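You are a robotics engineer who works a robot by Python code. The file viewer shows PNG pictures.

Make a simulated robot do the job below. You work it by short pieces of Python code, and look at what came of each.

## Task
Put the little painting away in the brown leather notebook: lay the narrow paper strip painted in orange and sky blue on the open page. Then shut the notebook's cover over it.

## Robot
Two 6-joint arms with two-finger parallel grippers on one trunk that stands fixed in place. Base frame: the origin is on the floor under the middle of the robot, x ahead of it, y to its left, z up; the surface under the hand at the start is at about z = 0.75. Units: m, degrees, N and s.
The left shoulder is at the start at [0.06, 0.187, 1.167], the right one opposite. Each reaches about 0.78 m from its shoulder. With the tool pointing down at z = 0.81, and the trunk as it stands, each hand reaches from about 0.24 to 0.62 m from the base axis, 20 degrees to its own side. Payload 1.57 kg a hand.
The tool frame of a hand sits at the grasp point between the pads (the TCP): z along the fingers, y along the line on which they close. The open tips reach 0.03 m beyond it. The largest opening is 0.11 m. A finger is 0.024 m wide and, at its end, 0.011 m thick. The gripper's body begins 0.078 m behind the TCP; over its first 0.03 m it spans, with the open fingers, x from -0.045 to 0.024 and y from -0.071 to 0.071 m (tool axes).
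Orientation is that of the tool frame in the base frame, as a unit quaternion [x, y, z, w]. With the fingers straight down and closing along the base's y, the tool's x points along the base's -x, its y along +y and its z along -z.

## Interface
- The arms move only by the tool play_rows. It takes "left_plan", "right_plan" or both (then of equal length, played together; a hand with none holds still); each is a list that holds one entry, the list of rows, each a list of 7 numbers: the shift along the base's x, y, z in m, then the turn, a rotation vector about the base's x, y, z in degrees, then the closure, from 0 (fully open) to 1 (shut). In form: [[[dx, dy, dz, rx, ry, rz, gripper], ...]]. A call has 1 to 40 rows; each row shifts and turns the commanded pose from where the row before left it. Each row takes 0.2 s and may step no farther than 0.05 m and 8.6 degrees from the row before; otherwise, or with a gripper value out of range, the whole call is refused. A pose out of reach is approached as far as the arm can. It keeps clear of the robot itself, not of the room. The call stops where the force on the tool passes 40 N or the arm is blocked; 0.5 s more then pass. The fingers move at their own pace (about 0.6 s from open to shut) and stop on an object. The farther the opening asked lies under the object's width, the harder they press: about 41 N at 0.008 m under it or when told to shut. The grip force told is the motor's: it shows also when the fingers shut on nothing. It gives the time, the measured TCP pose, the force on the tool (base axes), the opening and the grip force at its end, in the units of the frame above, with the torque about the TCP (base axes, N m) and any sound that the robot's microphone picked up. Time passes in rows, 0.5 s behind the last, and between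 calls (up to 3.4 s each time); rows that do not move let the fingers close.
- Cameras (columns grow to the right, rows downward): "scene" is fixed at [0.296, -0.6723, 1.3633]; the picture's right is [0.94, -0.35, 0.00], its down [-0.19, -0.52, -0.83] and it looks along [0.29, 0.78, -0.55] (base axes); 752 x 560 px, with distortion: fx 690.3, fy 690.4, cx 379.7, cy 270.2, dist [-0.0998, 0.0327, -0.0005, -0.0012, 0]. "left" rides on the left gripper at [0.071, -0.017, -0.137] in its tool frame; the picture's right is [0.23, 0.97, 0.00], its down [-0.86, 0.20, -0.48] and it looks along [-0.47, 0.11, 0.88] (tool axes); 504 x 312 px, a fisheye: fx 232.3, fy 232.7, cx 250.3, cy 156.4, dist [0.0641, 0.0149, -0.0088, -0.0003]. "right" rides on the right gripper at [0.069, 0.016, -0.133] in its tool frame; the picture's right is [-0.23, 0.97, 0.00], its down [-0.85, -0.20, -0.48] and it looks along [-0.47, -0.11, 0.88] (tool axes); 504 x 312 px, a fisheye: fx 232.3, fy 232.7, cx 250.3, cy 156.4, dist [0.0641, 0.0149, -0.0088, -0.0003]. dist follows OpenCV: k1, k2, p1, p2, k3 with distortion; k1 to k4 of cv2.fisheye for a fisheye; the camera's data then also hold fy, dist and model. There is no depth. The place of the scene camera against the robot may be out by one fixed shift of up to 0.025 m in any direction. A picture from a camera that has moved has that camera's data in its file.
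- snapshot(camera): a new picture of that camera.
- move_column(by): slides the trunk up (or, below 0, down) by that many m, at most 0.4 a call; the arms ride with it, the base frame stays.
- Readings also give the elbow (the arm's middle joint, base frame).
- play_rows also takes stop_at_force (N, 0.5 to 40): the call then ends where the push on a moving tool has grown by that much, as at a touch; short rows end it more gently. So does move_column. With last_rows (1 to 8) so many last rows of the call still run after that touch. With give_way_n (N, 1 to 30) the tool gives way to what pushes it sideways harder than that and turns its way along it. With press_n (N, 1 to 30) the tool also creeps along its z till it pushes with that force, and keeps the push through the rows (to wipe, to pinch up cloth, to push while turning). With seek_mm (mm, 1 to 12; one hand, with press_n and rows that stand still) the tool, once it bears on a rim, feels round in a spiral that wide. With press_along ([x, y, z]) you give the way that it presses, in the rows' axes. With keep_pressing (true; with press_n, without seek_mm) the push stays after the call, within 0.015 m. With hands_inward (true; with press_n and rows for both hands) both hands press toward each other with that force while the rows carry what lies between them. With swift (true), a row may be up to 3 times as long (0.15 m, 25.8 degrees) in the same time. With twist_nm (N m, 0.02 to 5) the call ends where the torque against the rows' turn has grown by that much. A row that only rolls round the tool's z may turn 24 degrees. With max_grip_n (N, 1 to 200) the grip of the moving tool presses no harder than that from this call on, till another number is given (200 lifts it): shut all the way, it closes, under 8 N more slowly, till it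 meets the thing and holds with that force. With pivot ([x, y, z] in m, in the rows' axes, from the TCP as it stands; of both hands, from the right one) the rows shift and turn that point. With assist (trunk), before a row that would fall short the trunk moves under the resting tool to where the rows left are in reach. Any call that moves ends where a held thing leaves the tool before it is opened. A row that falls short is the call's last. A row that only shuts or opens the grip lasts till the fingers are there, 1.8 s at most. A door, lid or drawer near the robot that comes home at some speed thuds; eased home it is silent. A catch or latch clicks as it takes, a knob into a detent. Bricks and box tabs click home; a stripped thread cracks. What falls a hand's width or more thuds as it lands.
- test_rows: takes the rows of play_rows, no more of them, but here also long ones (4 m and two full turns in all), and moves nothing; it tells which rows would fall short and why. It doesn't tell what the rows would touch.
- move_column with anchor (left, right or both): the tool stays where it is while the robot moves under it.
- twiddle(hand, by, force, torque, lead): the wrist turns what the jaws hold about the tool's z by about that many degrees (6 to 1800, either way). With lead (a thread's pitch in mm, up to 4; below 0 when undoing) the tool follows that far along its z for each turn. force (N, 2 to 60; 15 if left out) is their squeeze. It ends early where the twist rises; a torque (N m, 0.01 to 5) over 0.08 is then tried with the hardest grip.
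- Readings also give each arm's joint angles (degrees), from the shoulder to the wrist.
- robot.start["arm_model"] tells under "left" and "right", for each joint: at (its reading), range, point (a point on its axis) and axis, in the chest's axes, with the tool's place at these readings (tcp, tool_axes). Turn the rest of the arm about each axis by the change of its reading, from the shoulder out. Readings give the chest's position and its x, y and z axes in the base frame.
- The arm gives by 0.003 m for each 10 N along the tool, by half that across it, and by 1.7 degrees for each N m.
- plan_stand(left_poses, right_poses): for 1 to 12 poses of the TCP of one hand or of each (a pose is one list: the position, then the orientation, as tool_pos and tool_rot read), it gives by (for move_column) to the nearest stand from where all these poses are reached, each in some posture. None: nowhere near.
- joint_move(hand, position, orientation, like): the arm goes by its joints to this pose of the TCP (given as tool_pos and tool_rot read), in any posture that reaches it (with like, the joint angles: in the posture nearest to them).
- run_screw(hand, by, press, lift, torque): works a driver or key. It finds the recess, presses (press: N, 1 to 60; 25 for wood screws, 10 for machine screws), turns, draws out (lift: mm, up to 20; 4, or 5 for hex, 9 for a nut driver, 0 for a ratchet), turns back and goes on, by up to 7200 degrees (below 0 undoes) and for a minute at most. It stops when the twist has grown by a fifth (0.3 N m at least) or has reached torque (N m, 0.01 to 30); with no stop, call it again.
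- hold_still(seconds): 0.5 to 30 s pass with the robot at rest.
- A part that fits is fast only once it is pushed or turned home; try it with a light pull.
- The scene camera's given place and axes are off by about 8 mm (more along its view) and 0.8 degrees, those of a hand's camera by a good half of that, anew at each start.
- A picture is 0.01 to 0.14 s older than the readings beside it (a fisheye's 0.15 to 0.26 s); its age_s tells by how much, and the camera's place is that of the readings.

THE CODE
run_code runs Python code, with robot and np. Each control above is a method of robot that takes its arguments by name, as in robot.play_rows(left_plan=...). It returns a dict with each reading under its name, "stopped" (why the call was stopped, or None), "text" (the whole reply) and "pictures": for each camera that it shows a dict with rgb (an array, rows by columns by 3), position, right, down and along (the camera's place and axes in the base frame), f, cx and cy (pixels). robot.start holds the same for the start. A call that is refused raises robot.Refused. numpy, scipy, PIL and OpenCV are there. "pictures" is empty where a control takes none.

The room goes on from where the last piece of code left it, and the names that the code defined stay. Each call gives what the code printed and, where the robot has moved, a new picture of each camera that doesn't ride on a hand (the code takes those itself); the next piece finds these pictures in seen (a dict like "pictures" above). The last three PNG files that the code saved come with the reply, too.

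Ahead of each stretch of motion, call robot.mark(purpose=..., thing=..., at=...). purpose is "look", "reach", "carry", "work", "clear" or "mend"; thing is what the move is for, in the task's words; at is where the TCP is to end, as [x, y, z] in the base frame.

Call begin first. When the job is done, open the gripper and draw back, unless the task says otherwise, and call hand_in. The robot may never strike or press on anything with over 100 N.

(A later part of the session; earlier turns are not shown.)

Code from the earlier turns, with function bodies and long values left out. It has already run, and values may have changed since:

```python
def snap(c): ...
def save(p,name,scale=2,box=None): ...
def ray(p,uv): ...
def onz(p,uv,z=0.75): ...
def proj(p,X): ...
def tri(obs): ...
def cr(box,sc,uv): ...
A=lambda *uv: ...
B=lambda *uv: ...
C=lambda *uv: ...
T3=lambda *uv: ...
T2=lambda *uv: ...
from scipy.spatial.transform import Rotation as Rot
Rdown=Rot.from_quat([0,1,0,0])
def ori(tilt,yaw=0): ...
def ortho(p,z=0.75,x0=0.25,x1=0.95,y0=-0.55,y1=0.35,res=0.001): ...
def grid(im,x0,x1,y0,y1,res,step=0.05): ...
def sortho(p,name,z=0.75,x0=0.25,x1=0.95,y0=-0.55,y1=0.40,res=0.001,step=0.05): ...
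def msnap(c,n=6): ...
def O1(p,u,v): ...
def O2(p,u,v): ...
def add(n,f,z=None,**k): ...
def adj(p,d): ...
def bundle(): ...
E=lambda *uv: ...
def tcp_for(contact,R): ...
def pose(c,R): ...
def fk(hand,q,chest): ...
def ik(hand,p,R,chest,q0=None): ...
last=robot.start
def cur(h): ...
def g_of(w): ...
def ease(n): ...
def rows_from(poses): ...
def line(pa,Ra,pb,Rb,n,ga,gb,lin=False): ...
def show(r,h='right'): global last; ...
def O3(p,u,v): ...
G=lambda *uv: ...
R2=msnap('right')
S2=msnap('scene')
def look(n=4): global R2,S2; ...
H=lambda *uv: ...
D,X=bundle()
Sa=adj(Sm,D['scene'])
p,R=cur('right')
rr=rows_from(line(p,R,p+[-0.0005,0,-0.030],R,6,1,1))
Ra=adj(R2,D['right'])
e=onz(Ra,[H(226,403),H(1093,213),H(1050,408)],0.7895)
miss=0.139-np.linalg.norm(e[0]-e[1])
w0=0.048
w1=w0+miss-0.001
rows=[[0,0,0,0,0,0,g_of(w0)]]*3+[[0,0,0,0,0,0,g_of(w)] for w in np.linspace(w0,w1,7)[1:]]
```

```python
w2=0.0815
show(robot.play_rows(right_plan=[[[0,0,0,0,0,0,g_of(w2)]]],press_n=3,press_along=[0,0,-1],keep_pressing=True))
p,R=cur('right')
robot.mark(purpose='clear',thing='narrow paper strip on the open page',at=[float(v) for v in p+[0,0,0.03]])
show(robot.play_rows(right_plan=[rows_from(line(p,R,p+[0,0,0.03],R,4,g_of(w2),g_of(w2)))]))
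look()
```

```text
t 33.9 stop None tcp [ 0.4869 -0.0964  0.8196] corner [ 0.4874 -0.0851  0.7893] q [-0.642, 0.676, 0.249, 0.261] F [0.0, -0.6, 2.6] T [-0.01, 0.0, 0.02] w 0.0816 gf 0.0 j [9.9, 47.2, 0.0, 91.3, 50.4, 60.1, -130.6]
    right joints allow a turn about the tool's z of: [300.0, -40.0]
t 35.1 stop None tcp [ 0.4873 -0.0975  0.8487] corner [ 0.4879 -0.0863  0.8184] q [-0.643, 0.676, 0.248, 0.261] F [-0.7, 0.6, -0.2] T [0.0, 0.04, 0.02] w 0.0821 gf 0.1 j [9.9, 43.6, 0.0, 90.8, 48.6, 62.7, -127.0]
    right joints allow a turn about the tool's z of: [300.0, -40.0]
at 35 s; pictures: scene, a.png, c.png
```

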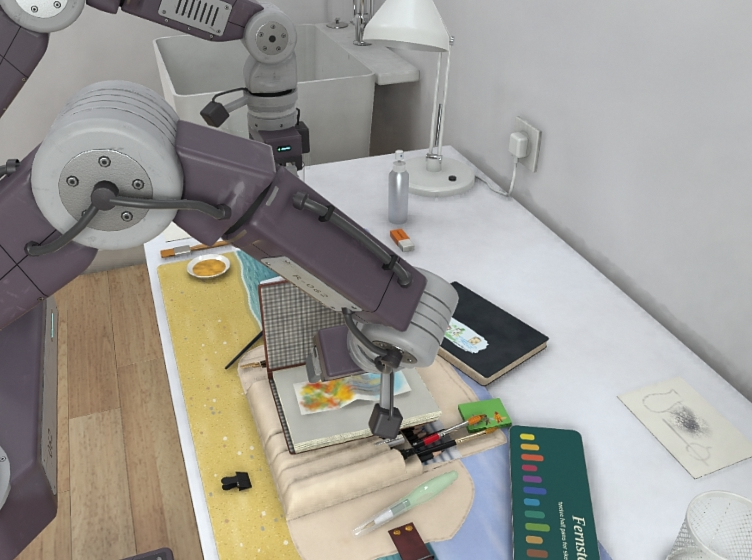

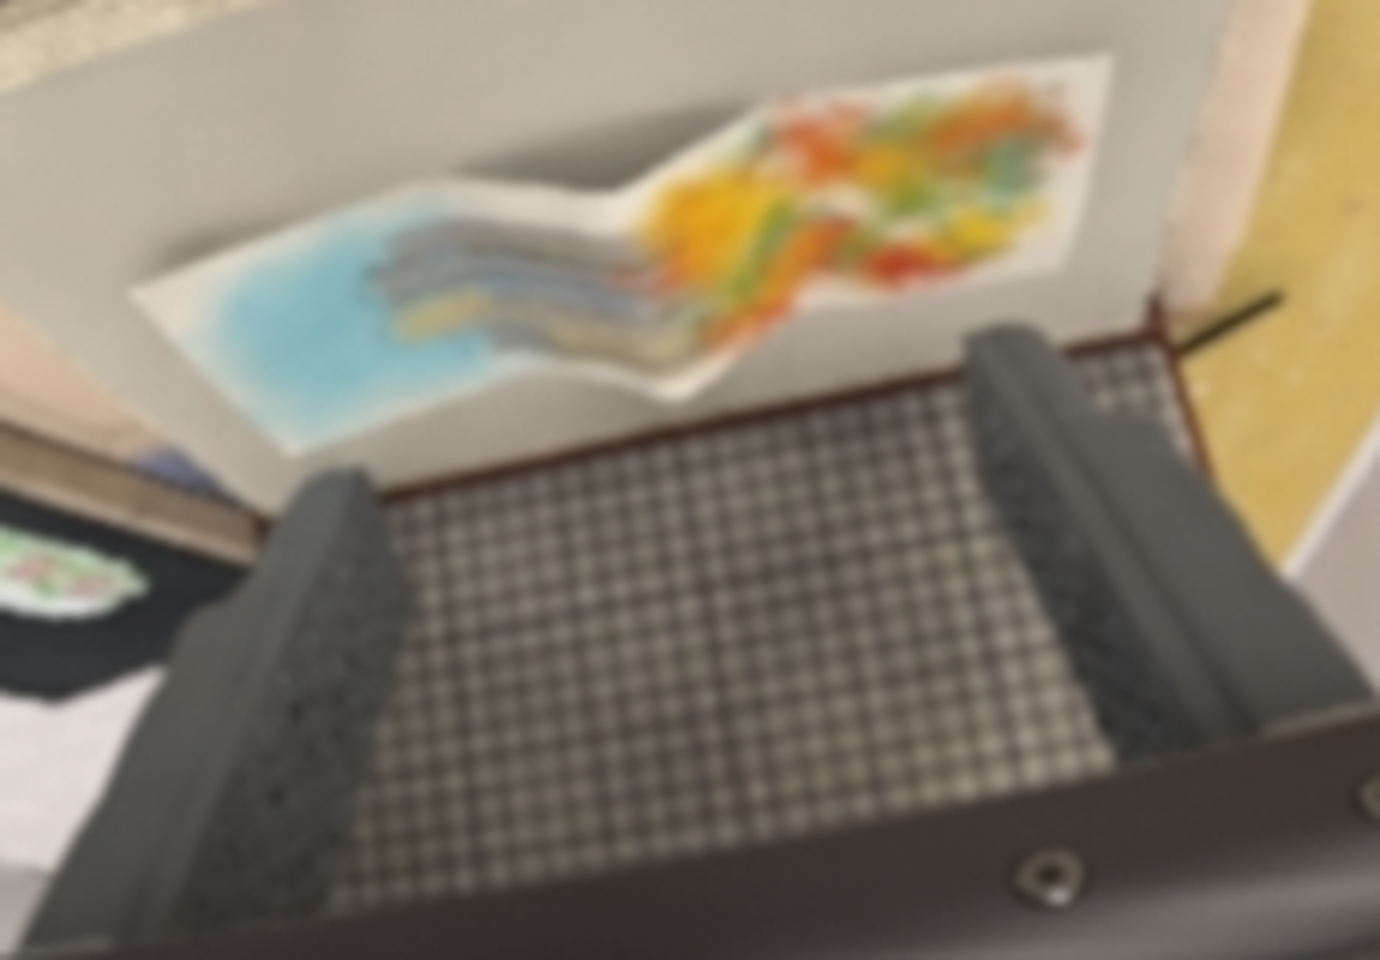

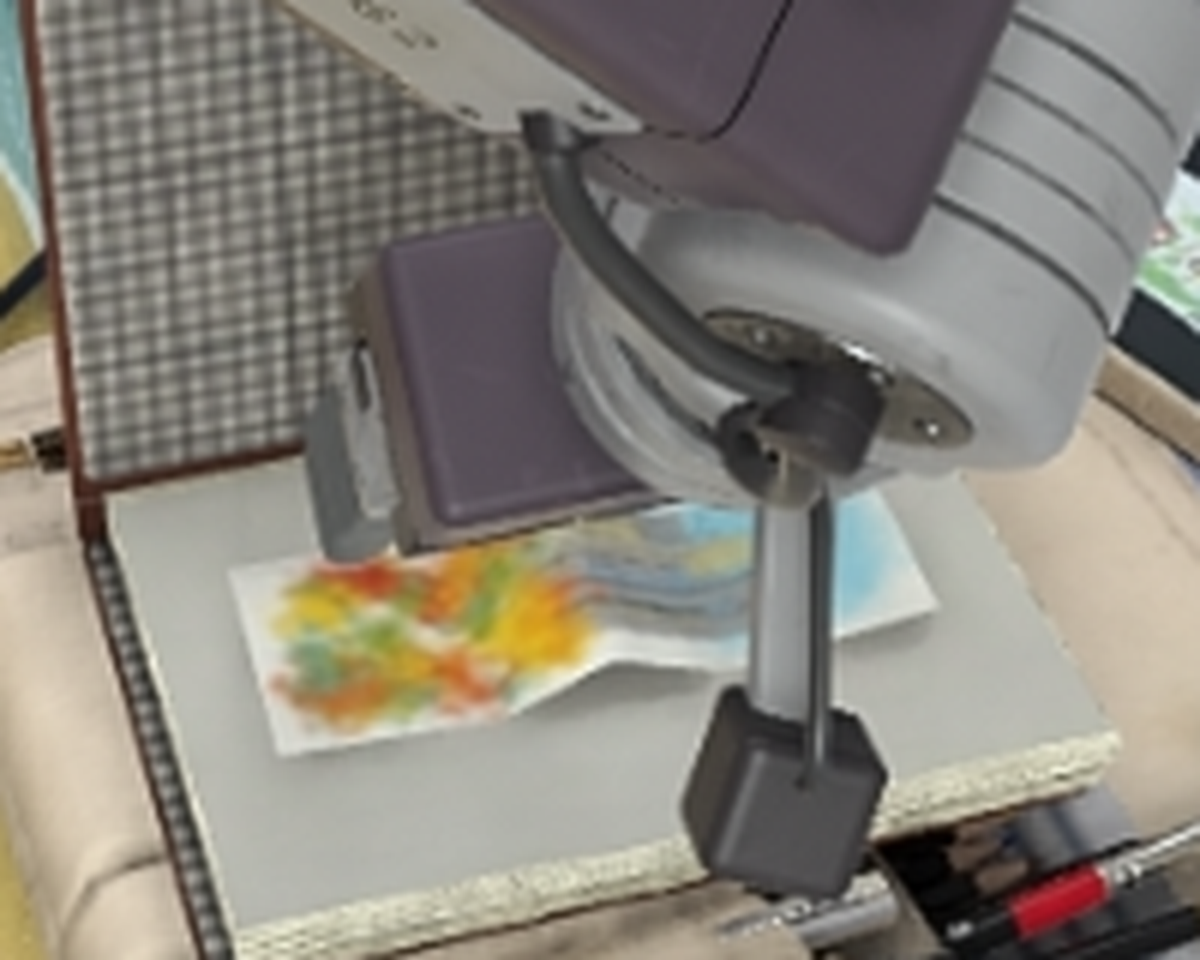

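```python
c=proj(Sa,cur('right')[0])[0]; u=int(np.clip(c[0]-100,0,552));v=int(np.clip(c[1]-70,0,400))
K=lambda *uv: cr((u,v),6,uv)
Ra=adj(R2,D['right'])
for n,a,b in [('or near',K(281,755),H(1113,52)),('or far',K(229,570),H(1063,268)),('base',K(505,716),H(770,100)),('apex',K(612,660),H(615,192)),('blue near',K(940,606),H(128,291))]:
    print(n,tri([(Sa,a),(Ra,b)]))
yaw=-2.9
Ry=Rot.from_euler('z',yaw,degrees=True)
Hc=np.array([0.488,-0.019,0.790]);Lc=0.129
def Rc(phi): return Ry*Rot.from_euler('x',phi,degrees=True)*Rdown
def Ept(th,L=Lc): return Hc+Ry.apply([0,-L*np.cos(np.radians(th)),L*np.sin(np.radians(th))])
def tcpQ(Q,R,d): return Q-R.apply([0,0,0.03-d])
def hand_pts(p,R,w):
    P=[]
    for sx in (-1,1):
        for sy in (-1,1):
            for z in np.linspace(-0.078,0.03,12):
                P.append([sx*0.012,sy*w/2,z]);P.append([sx*0.013,sy*(w/2+(0.011 if z>0.003 else 0.018)),z])
    for x in (-0.045,0.024):
        for y in np.linspace(-0.071,0.071,9):
            for z in (-0.078,-0.13):P.append([x,y,z])
    for a in (-0.02,0.02):
        for b in (-0.02,0.02):
            for c_ in (-0.02,0.02):P.append([0.083+a,0.02+b,-0.158+c_])
    return p+R.apply(P)
def cover_dist(P,th):
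    l=Ry.inv().apply(P-Hc);e=np.array([0,-np.cos(np.radians(th)),np.sin(np.radians(th))]);nrm=np.cross([1,0,0],e)
    dx=np.maximum(abs(l[:,0])-0.09,0);s=l@e;ds=np.maximum(np.maximum(-s,s-Lc),0);dn=np.maximum(abs(l@nrm)-0.002,0)
    return np.sqrt(dx**2+ds**2+dn**2).min()
p,R=cur('right');Rb=Rc(10)
pb=tcpQ(Ept(91.5,Lc+0.012),Rb,0)
P1=p+[0,0,0.09];P2=pb+[0,-0.03,0.035]
poses=[];q=last['right_joint angles'];ch=np.array(last['chest position'])
for s in ease(18):
    pp=(1-s)**3*p+3*s*(1-s)**2*P1+3*s*s*(1-s)*P2+s**3*pb
    Rs=Rot.from_rotvec((Rb*R.inv()).as_rotvec()*s)*R; w=w2+(0.03-w2)*s
    poses.append((pp,Rs,g_of(w)));q,e=ik('right',pp,Rs,ch,q)
    print(pp,round(cover_dist(hand_pts(pp,Rs,w),91.5),4),q,e)
rr=rows_from(poses);print(np.linalg.norm(np.array(rr)[:,3:6],axis=1).max())
arc=[poses[-1]]+[(tcpQ(Ept(th),Rc(ph),0.016),Rc(ph),g_of(0.02)) for th,ph in [(91.5,10),(75,20),(60,28),(45,35),(30,42),(15,48),(8,48)]]
for a in arc: 
    q,e=ik('right',a[0],a[1],ch,q);print(a[0],q,e,hand_pts(a[0],a[1],0.02)[:,2].min())
print(robot.test_rows(right_plan=[rr+rows_from(arc)])['text'])
```

```text
or near (array([ 0.4179, -0.1046,  0.7931]), [0.0009, 0.0009])
or far (array([ 0.4224, -0.0506,  0.7933]), [0.0011, 0.0011])
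base (array([ 0.463 , -0.1058,  0.7893]), [0.001, 0.001])
apex (array([ 0.4843, -0.1101,  0.801 ]), [0.0011, 0.0011])
blue near (array([ 0.548 , -0.1216,  0.8034]), [0.0001, 0.0001])
[ 0.4873 -0.0975  0.8487] 0.0478 [   9.9   44.4    0.    89.7   48.5   62.9 -126.7] 0.0
[ 0.4873 -0.0975  0.8511] 0.0473 [   9.8   43.9    0.    90.    48.4   62.7 -125.6] 0.0
[ 0.4873 -0.0973  0.8578] 0.0457 [   9.6   42.4    0.    90.7   48.    62.2 -122.5] 0.0
[ 0.4873 -0.0968  0.8681] 0.0429 [   9.1   40.1    0.    91.6   47.3   61.5 -117.5] 0.0
[ 0.4873 -0.0954  0.8811] 0.039 [   8.3   37.3    0.    92.6   46.    60.6 -110.5] 0.0
[ 0.4874 -0.0929  0.8957] 0.0339 [   7.1   34.3    0.    93.2   44.2   59.7 -101.7] 0.0
[ 0.4874 -0.0891  0.911 ] 0.0278 [  5.4  31.3   0.   93.2  41.6  58.9 -91.2] 0.0
[ 0.4875 -0.084   0.926 ] 0.0209 [  3.4  28.8   0.   92.5  38.2  58.5 -79.2] 0.0
[ 0.4875 -0.0776  0.9397] 0.0163 [  1.   26.8   0.   91.1  34.1  58.7 -66.2] 0.0
[ 0.4876 -0.0703  0.9515] 0.0207 [ -1.7  25.7   0.   88.8  29.6  59.6 -52.7] 0.0
[ 0.4877 -0.0623  0.9606] 0.0226 [ -4.5  25.4   0.   85.9  25.2  61.3 -39.5] 0.0
[ 0.4878 -0.0541  0.9669] 0.0255 [ -7.2  25.9   0.   82.5  21.1  63.5 -27.1] 0.0
[ 0.4878 -0.0462  0.9702] 0.0261 [ -9.6  27.1   0.   78.8  17.6  66.1 -15.8] 0.0
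[ 0.4879 -0.0389  0.9709] 0.026 [-11.6  28.8   0.   75.3  14.9  68.8  -6.1] 0.0
[ 0.4879 -0.0326  0.9695] 0.0246 [-13.3  30.6   0.   72.   12.8  71.3   2. ] 0.0
[ 0.4879 -0.0274  0.9668] 0.0227 [-14.6  32.4   0.   69.1  11.4  73.5   8.4] 0.0
[ 0.4879 -0.0237  0.9638] 0.0199 [-15.5  33.9   0.   66.9  10.5  75.2  13.1] 0.0
[ 0.4879 -0.0213  0.9614] 0.0167 [-16.   35.    0.   65.6   9.9  76.2  16. ] 0.0
[ 0.4879 -0.0205  0.9605] 0.0156 [-16.2  35.4   0.   65.1   9.8  76.6  17. ] 0.0
7.837817212590952
[ 0.4879 -0.0205  0.9605] [-16.2  35.4   0.   65.1   9.8  76.6  17. ] 0.0 0.927305071090548
[ 0.488  -0.0181  0.9327] [-16.5  36.2   0.   69.8  10.   71.   16.3] 0.0 0.8995522591426461
[ 0.4861 -0.0571  0.9278] [-6.3 32.5  0.  80.  21.8 65.8  0.5] 0.0 0.8923869266488762
[ 0.4844 -0.09    0.9141] [  2.3  33.2   0.   85.3  31.3  64.9 -13.8] 0.0 0.8777312127839461
[ 0.483  -0.1181  0.8927] [  9.6  36.9   0.   87.7  38.7  65.8 -26.3] 0.0 0.8560652369010688
[ 0.4819 -0.1399  0.8649] [ 15.5  43.1   0.   87.8  44.8  68.  -37.1] 0.0 0.8285579400588258
[ 0.4812 -0.1538  0.8328] [ 19.6  50.6   0.   85.8  49.1  70.4 -45.3] 0.0 0.7970755257814582
[ 0.481  -0.157   0.8173] [ 20.   52.8   0.   85.3  49.4  69.4 -46.9] 0.0 0.7816411989870815
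every row is in reach
at 35 s; pictures: scene
```

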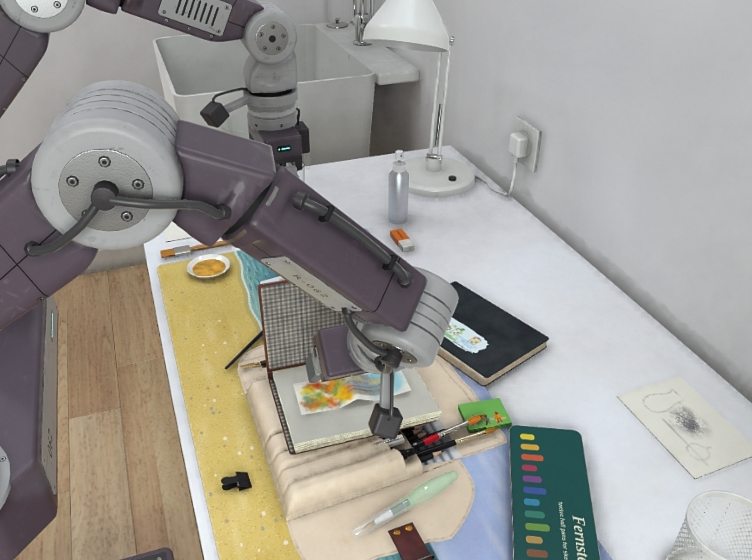

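```python
robot.mark(purpose='reach',thing="notebook's cover",at=[float(v) for v in tcpQ(Ept(91.5),Rc(10),0.016)])
show(robot.play_rows(right_plan=[rr]))
look()
save(R2,'a.png',3)
L2=msnap('left');save(L2,'b.png',3)
save(S2,'c.png',4,(220,200,500,480))
Ra=adj(R2,D['right'])
print(proj(Ra,[X['cv0'],Ept(91.5),X['cv1']])*3+1)
```

```text
t 39.1 stop None tcp [ 0.4877 -0.0188  0.9597] corner [ 0.4758 -0.0129  0.9302] q [0.023, 0.996, 0.09, 0.0] F [-0.3, -0.9, -0.2] T [0.02, 0.01, -0.01] w 0.0309 gf 0.0 j [-16.3, 34.5, 0.0, 66.1, 10.1, 76.4, 16.7]
    right joints allow a turn about the tool's z of: [150.0, -190.0]
[[674.9237 100.4398]
 [749.8876 404.9619]
 [805.1421 630.0456]]
at 39 s; pictures: scene, a.png, b.png, c.png
```

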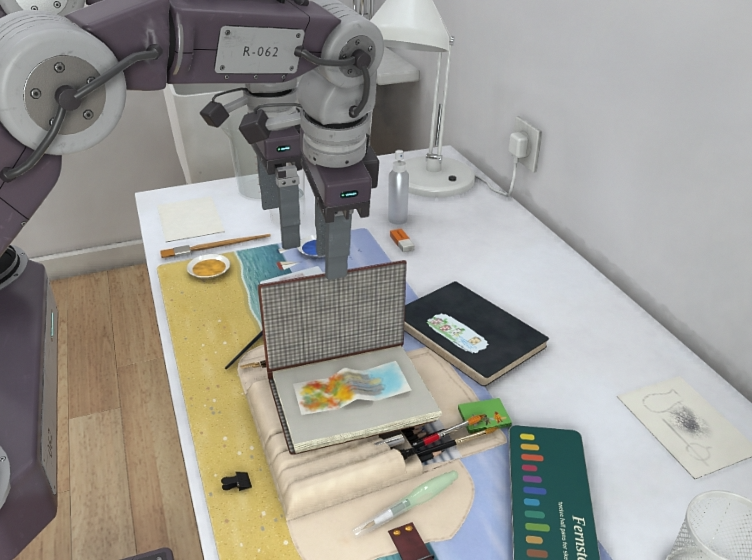

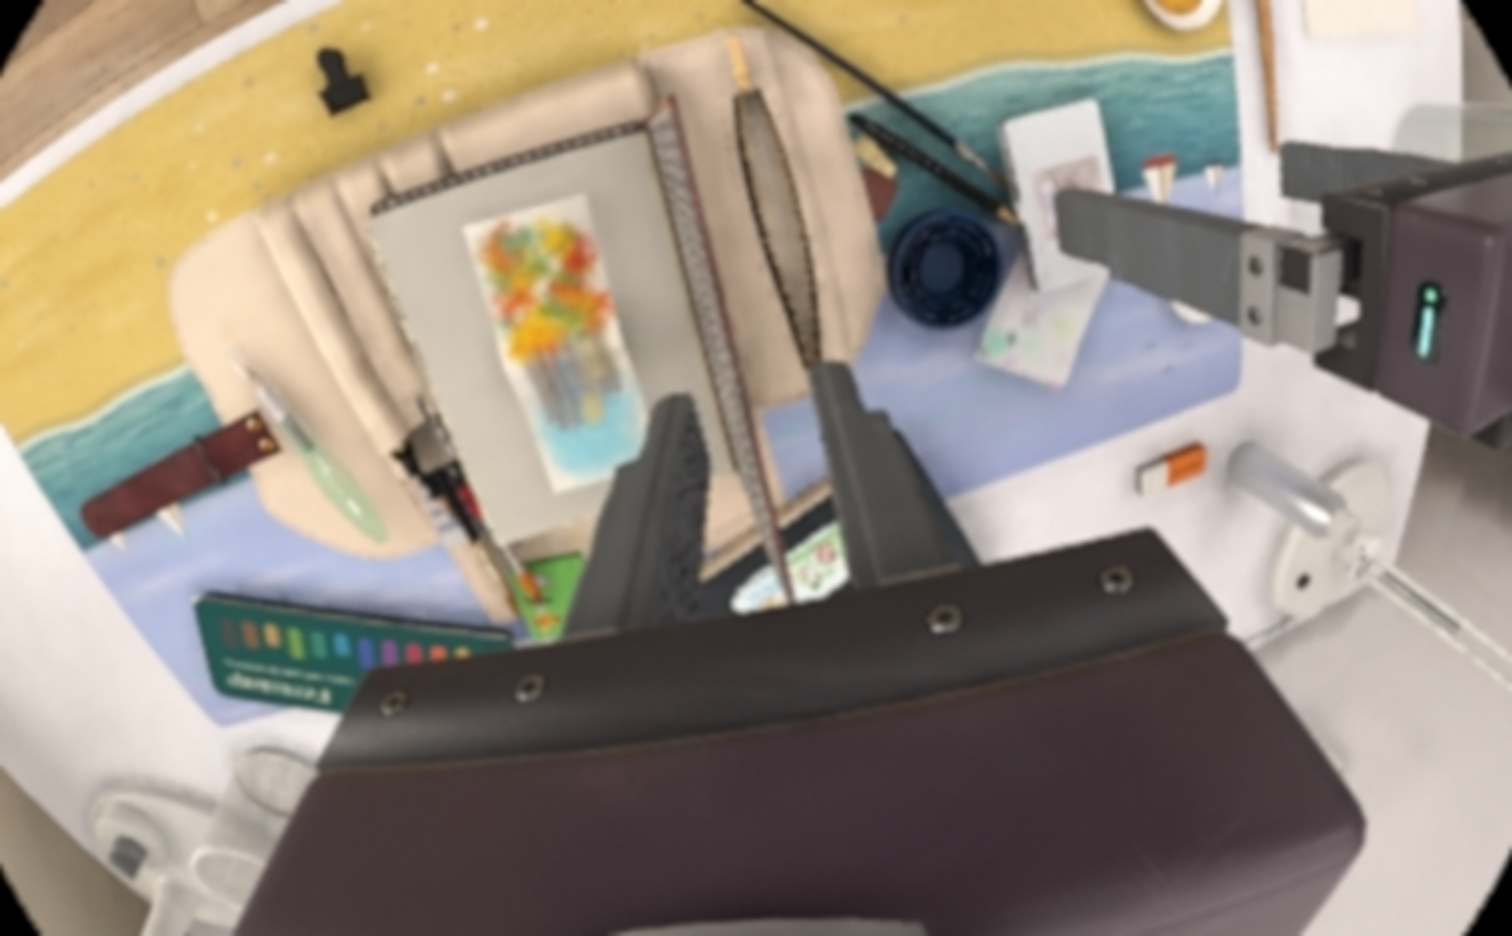

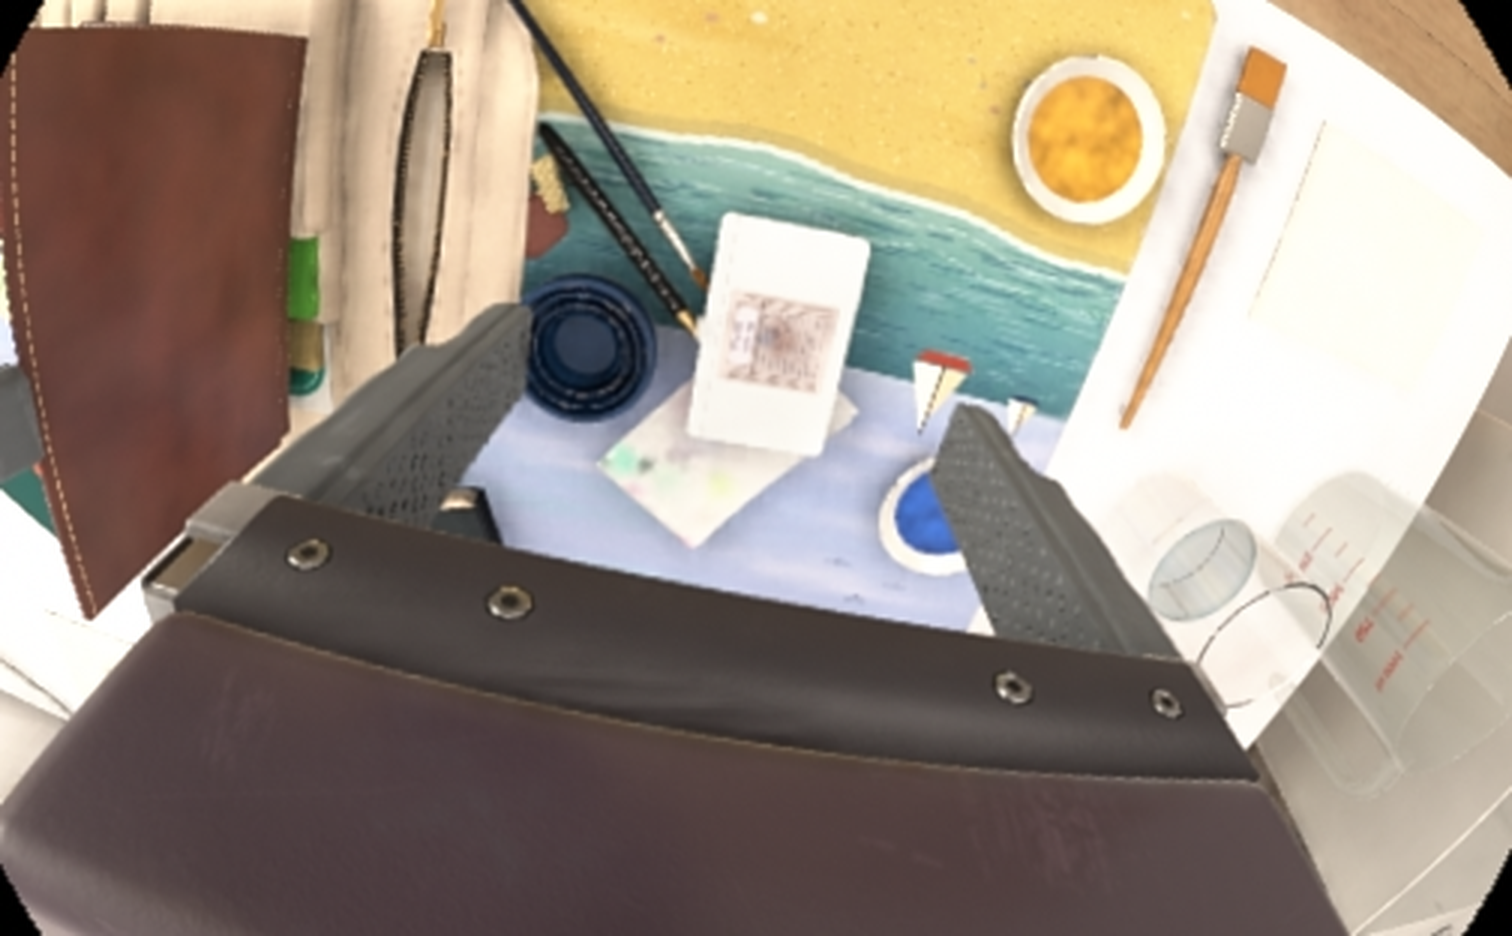

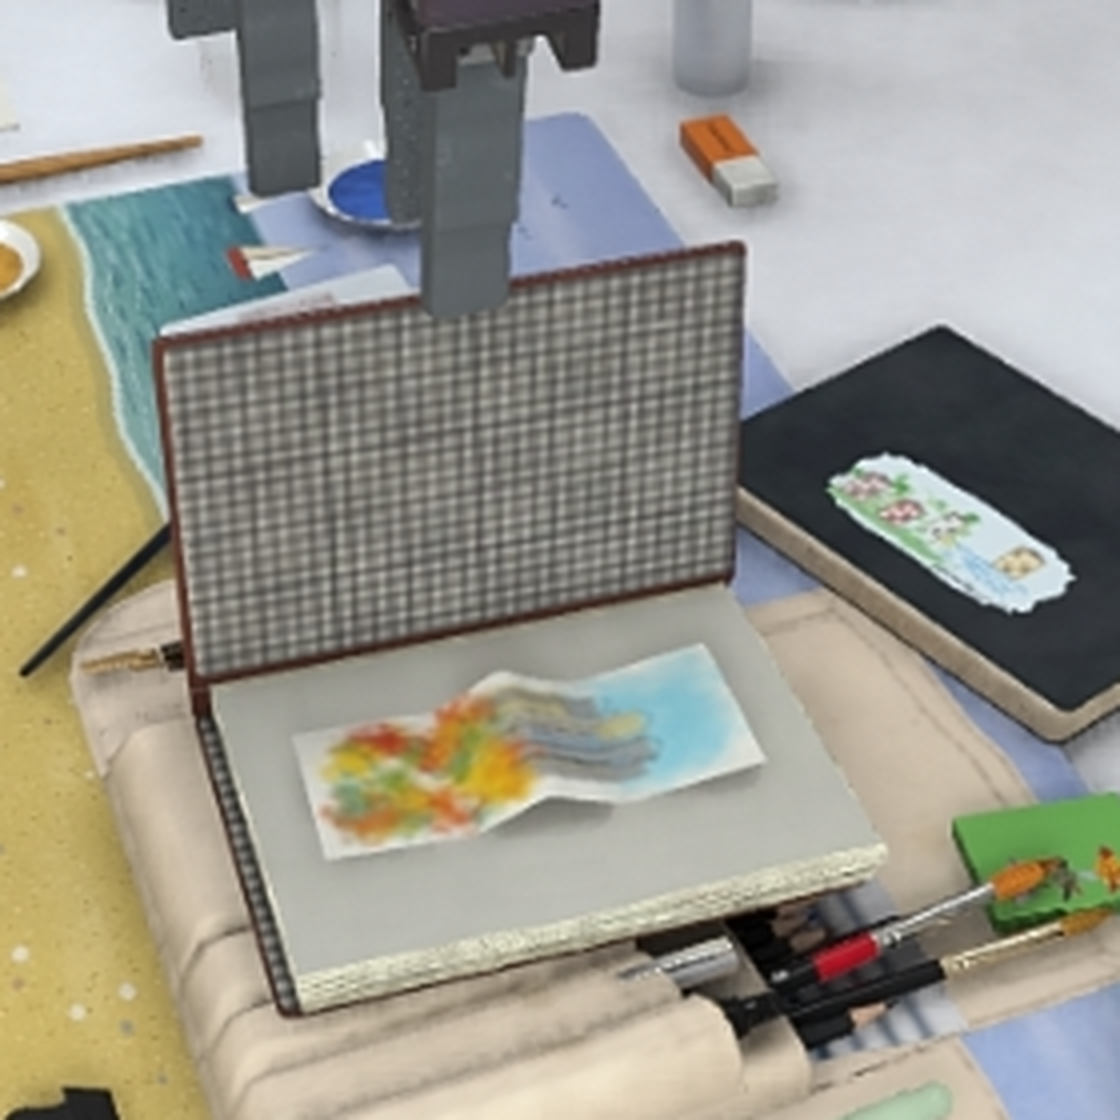

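```python
gw=g_of(0.018)
p,R=cur('right')
def phi_of(th): return float(np.interp(th,[8,20,91.5],[45,45,10]))
def arcpose(th,d=0.016): 
    Rr=Rc(phi_of(th));return (tcpQ(Ept(th),Rr,d),Rr,gw)
a0=arcpose(91.5)
show(robot.play_rows(right_plan=[rows_from(line(p,R,a0[0],a0[1],4,g_of(0.03),gw))]))
robot.mark(purpose='work',thing="notebook's cover: shut it over the strip",at=[float(v) for v in arcpose(8)[0]])
poses=[cur('right')+(gw,)]+[arcpose(91.5+(55-91.5)*s) for s in ease(9)[1:]]
show(robot.play_rows(right_plan=[rows_from(poses)]))
def look2():
    global R2,S2,L2
    R2=msnap('right',4);S2=msnap('scene',4);L2=msnap('left',4)
    save(R2,'a.png',5,(130,0,400,210));save(L2,'b.png',5,(0,0,200,210));save(S2,'c.png',4,(220,240,500,520))
look2()
```

```text
t 40.3 stop None tcp [ 0.4888 -0.0206  0.9342] corner [ 0.477  -0.0149  0.9047] q [0.025, 0.996, 0.086, 0.001] F [-0.4, -0.1, 1.2] T [0.03, 0.04, 0.04] w 0.0189 gf 0.0 j [-16.6, 35.3, 0.0, 70.4, 9.9, 71.2, 16.5]
    right joints allow a turn about the tool's z of: [150.0, -190.0]
t 42.6 stop None tcp [ 0.4826 -0.0972  0.9071] corner [ 0.4715 -0.0826  0.8805] q [0.027, 0.971, 0.239, 0.008] F [-0.3, -0.8, -0.1] T [0.01, -0.03, -0.03] w 0.019 gf 0.1 j [3.1, 32.3, 0.0, 87.8, 31.2, 63.4, -15.2]
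    right joints allow a turn about the tool's z of: [180.0, -150.0]
at 43 s; pictures: scene, a.png, b.png, c.png
```

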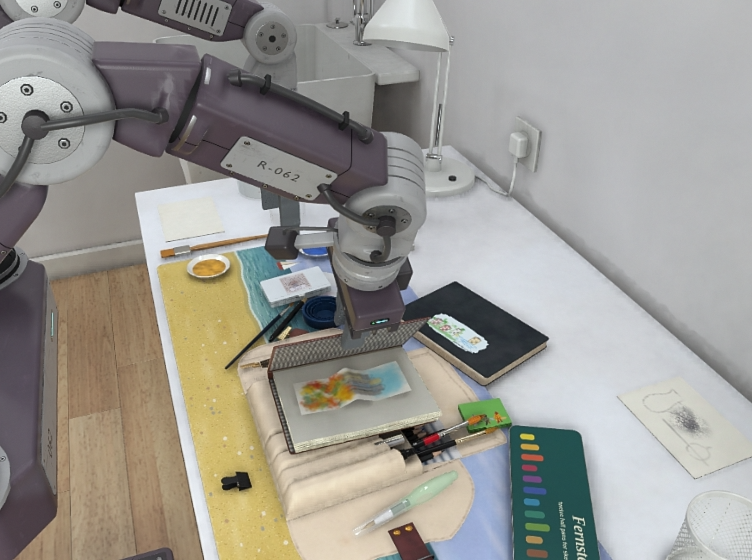

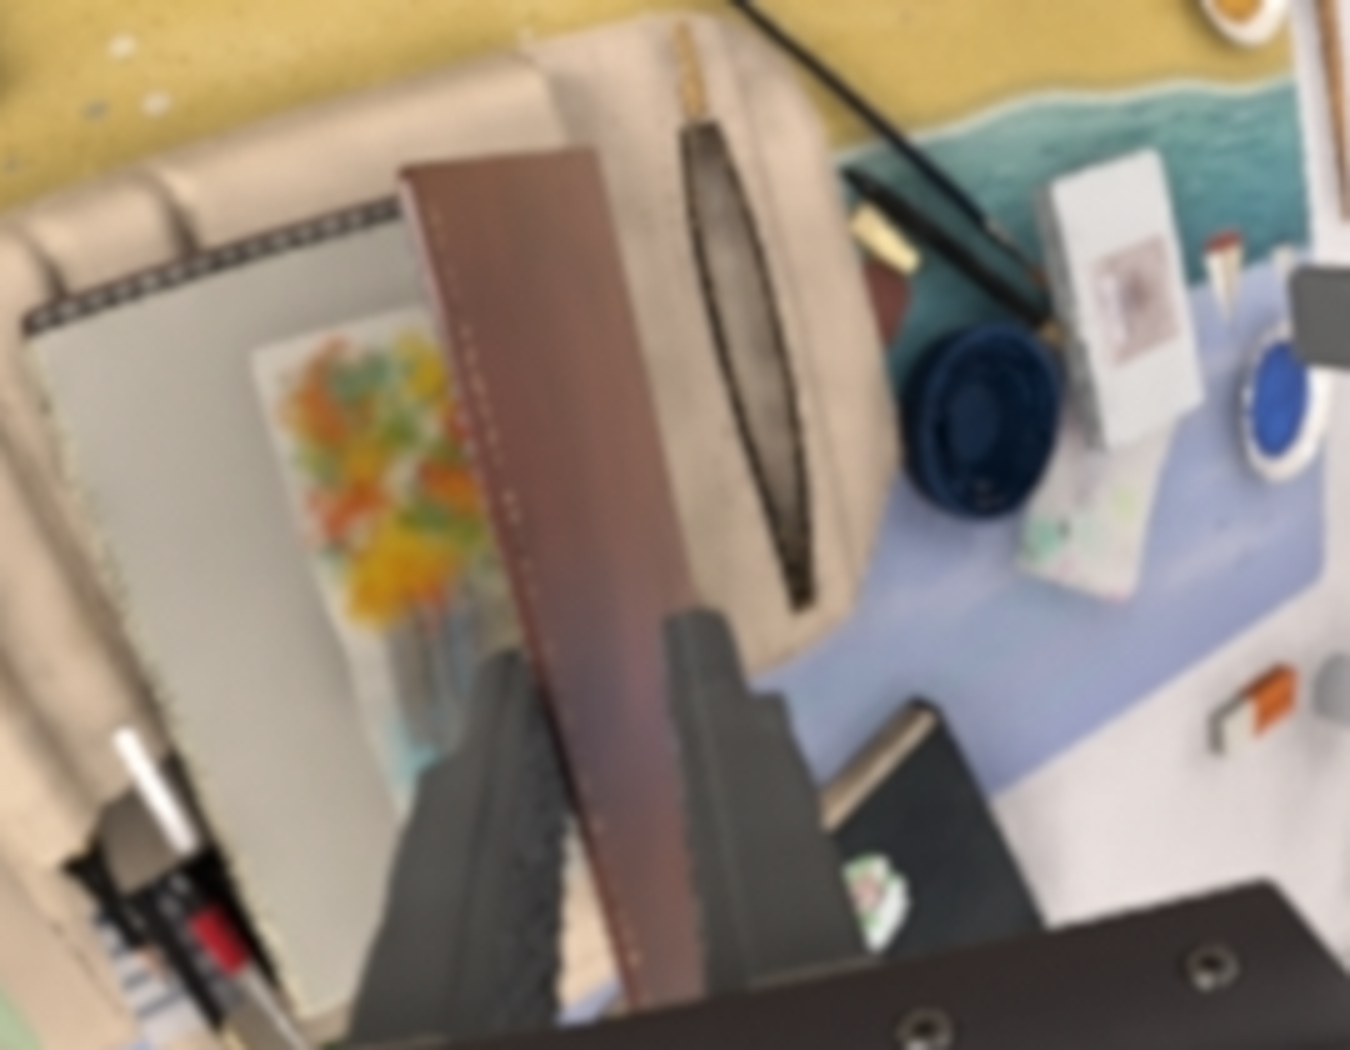

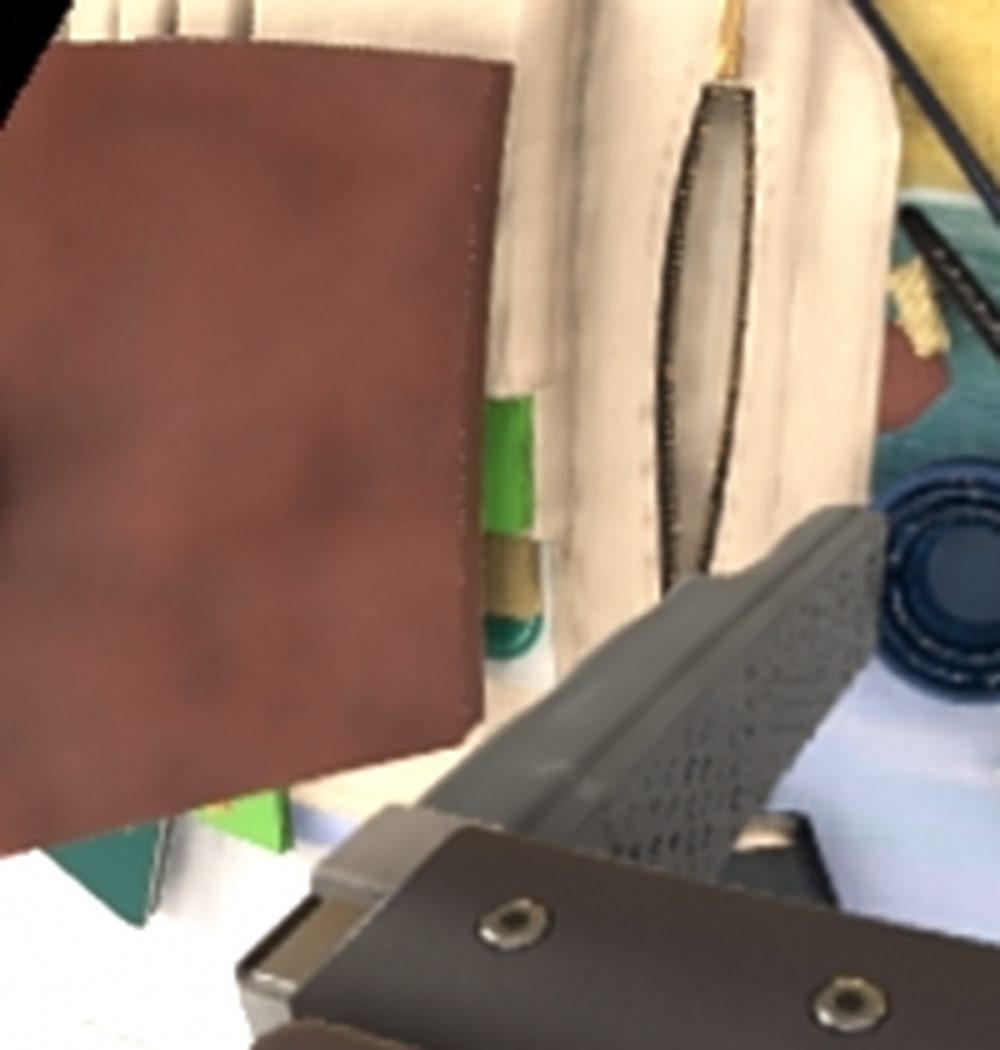

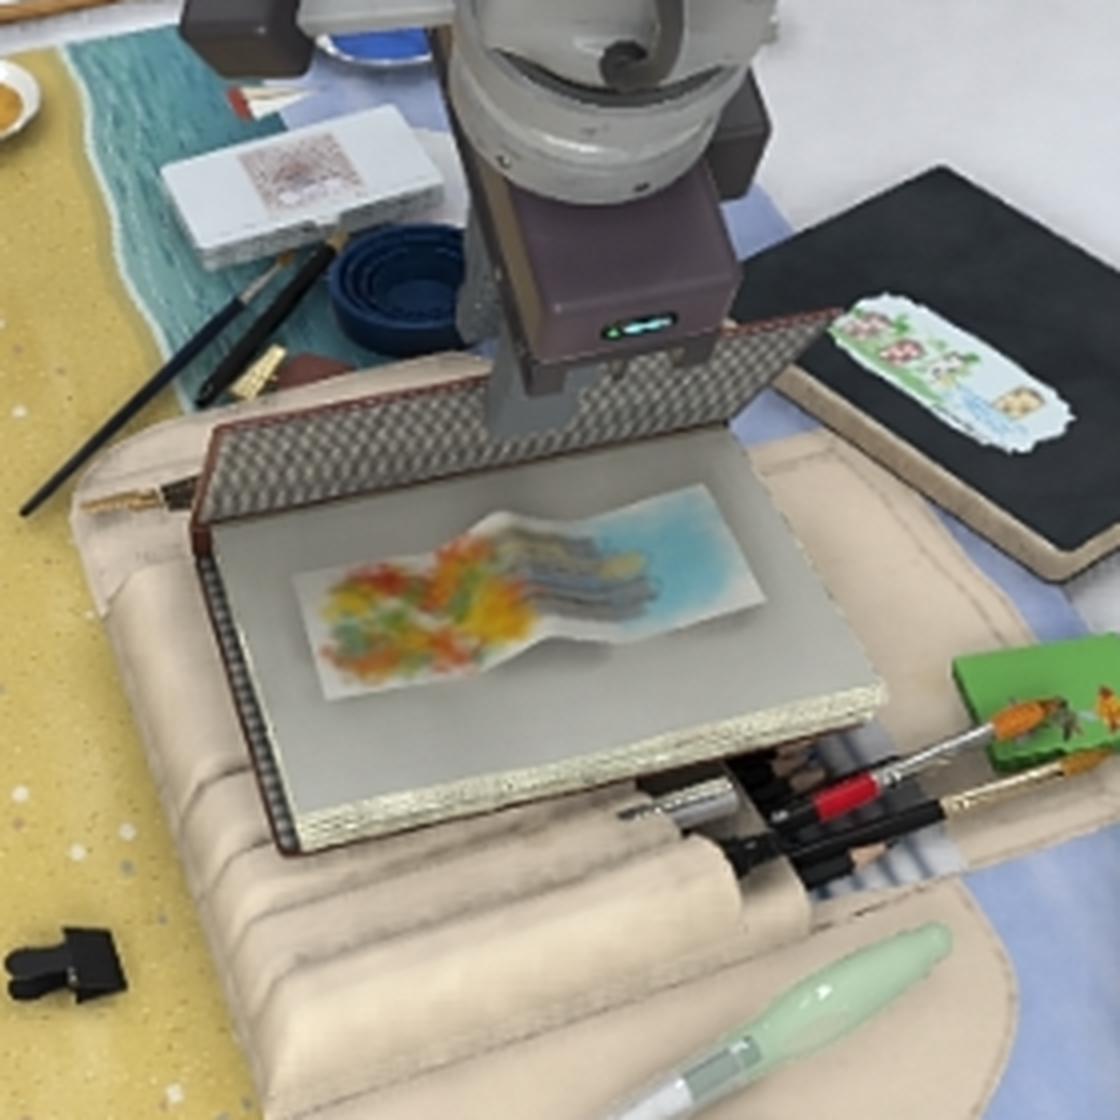

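```python
CS=lambda *uv: cr((220,240),4,uv); CR=lambda *uv: cr((130,0),5,uv)
Ra=adj(R2,D['right'])
e,err=tri([(Sa,CS(215,427)),(Ra,CR(400,168))]);l=Ry.inv().apply(e-Hc);print(e,err,l,np.hypot(l[1],l[2]),np.degrees(np.arctan2(l[2],-l[1])))
assert abs(np.hypot(l[1],l[2])-Lc)<0.004
p,R=cur('right');w=0.019
Tn=Ry.inv().apply(p+R.apply([0,-w/2,0.03])-Hc);print('tip',Tn,np.hypot(Tn[1],Tn[2]))
def lowpose(th,phi,d):
    Rr=Rc(phi);return (Ept(th)-Rr.apply([0,-w/2,0.03-d]),Rr,gw)
poses=[(p,R,gw)]+[lowpose(50.5+(11-50.5)*s,27.8+(52-27.8)*s,0.015+(0.011-0.015)*s) for s in ease(12)[1:]]
print(lowpose(50.5,27.8,0.015)[0],p)
f=poses[-1];print(f[0]+f[1].apply([0,-w/2-0.011,0.03]),f[0]+f[1].apply([0,-w/2-0.018,0.003]),hand_pts(f[0],f[1],w)[:,2].min())
rr=rows_from(poses);t=robot.test_rows(right_plan=[rr]);print(t['text']);assert 'short' not in t['text']
show(robot.play_rows(right_plan=[rr]))
look2()
```

```text
[ 0.3946 -0.0954  0.8932] [0.0004, 0.0004] [-0.0894 -0.081   0.1032] 0.13119082849494612 51.8452436987264
tip [-0.0013 -0.0729  0.0861] 0.11280581809817536
[ 0.4839 -0.0995  0.9072] [ 0.4826 -0.0972  0.9071]
[ 0.4817 -0.1436  0.7992] [ 0.4804 -0.1691  0.8103] 0.7991739658853181
every row is in reach
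t 45.5 stop None tcp [ 0.4822 -0.155   0.8343] corner [ 0.4712 -0.1309  0.8158] q [0.021, 0.899, 0.438, 0.009] F [0.3, -1.2, -0.4] T [-0.03, -0.01, -0.03] w 0.019 gf 0.3 j [21.0, 52.0, 0.0, 85.2, 51.2, 73.5, -47.7]
    right joints allow a turn about the tool's z of: [220.0, -120.0]
at 46 s; pictures: scene, a.png, b.png, c.png
```

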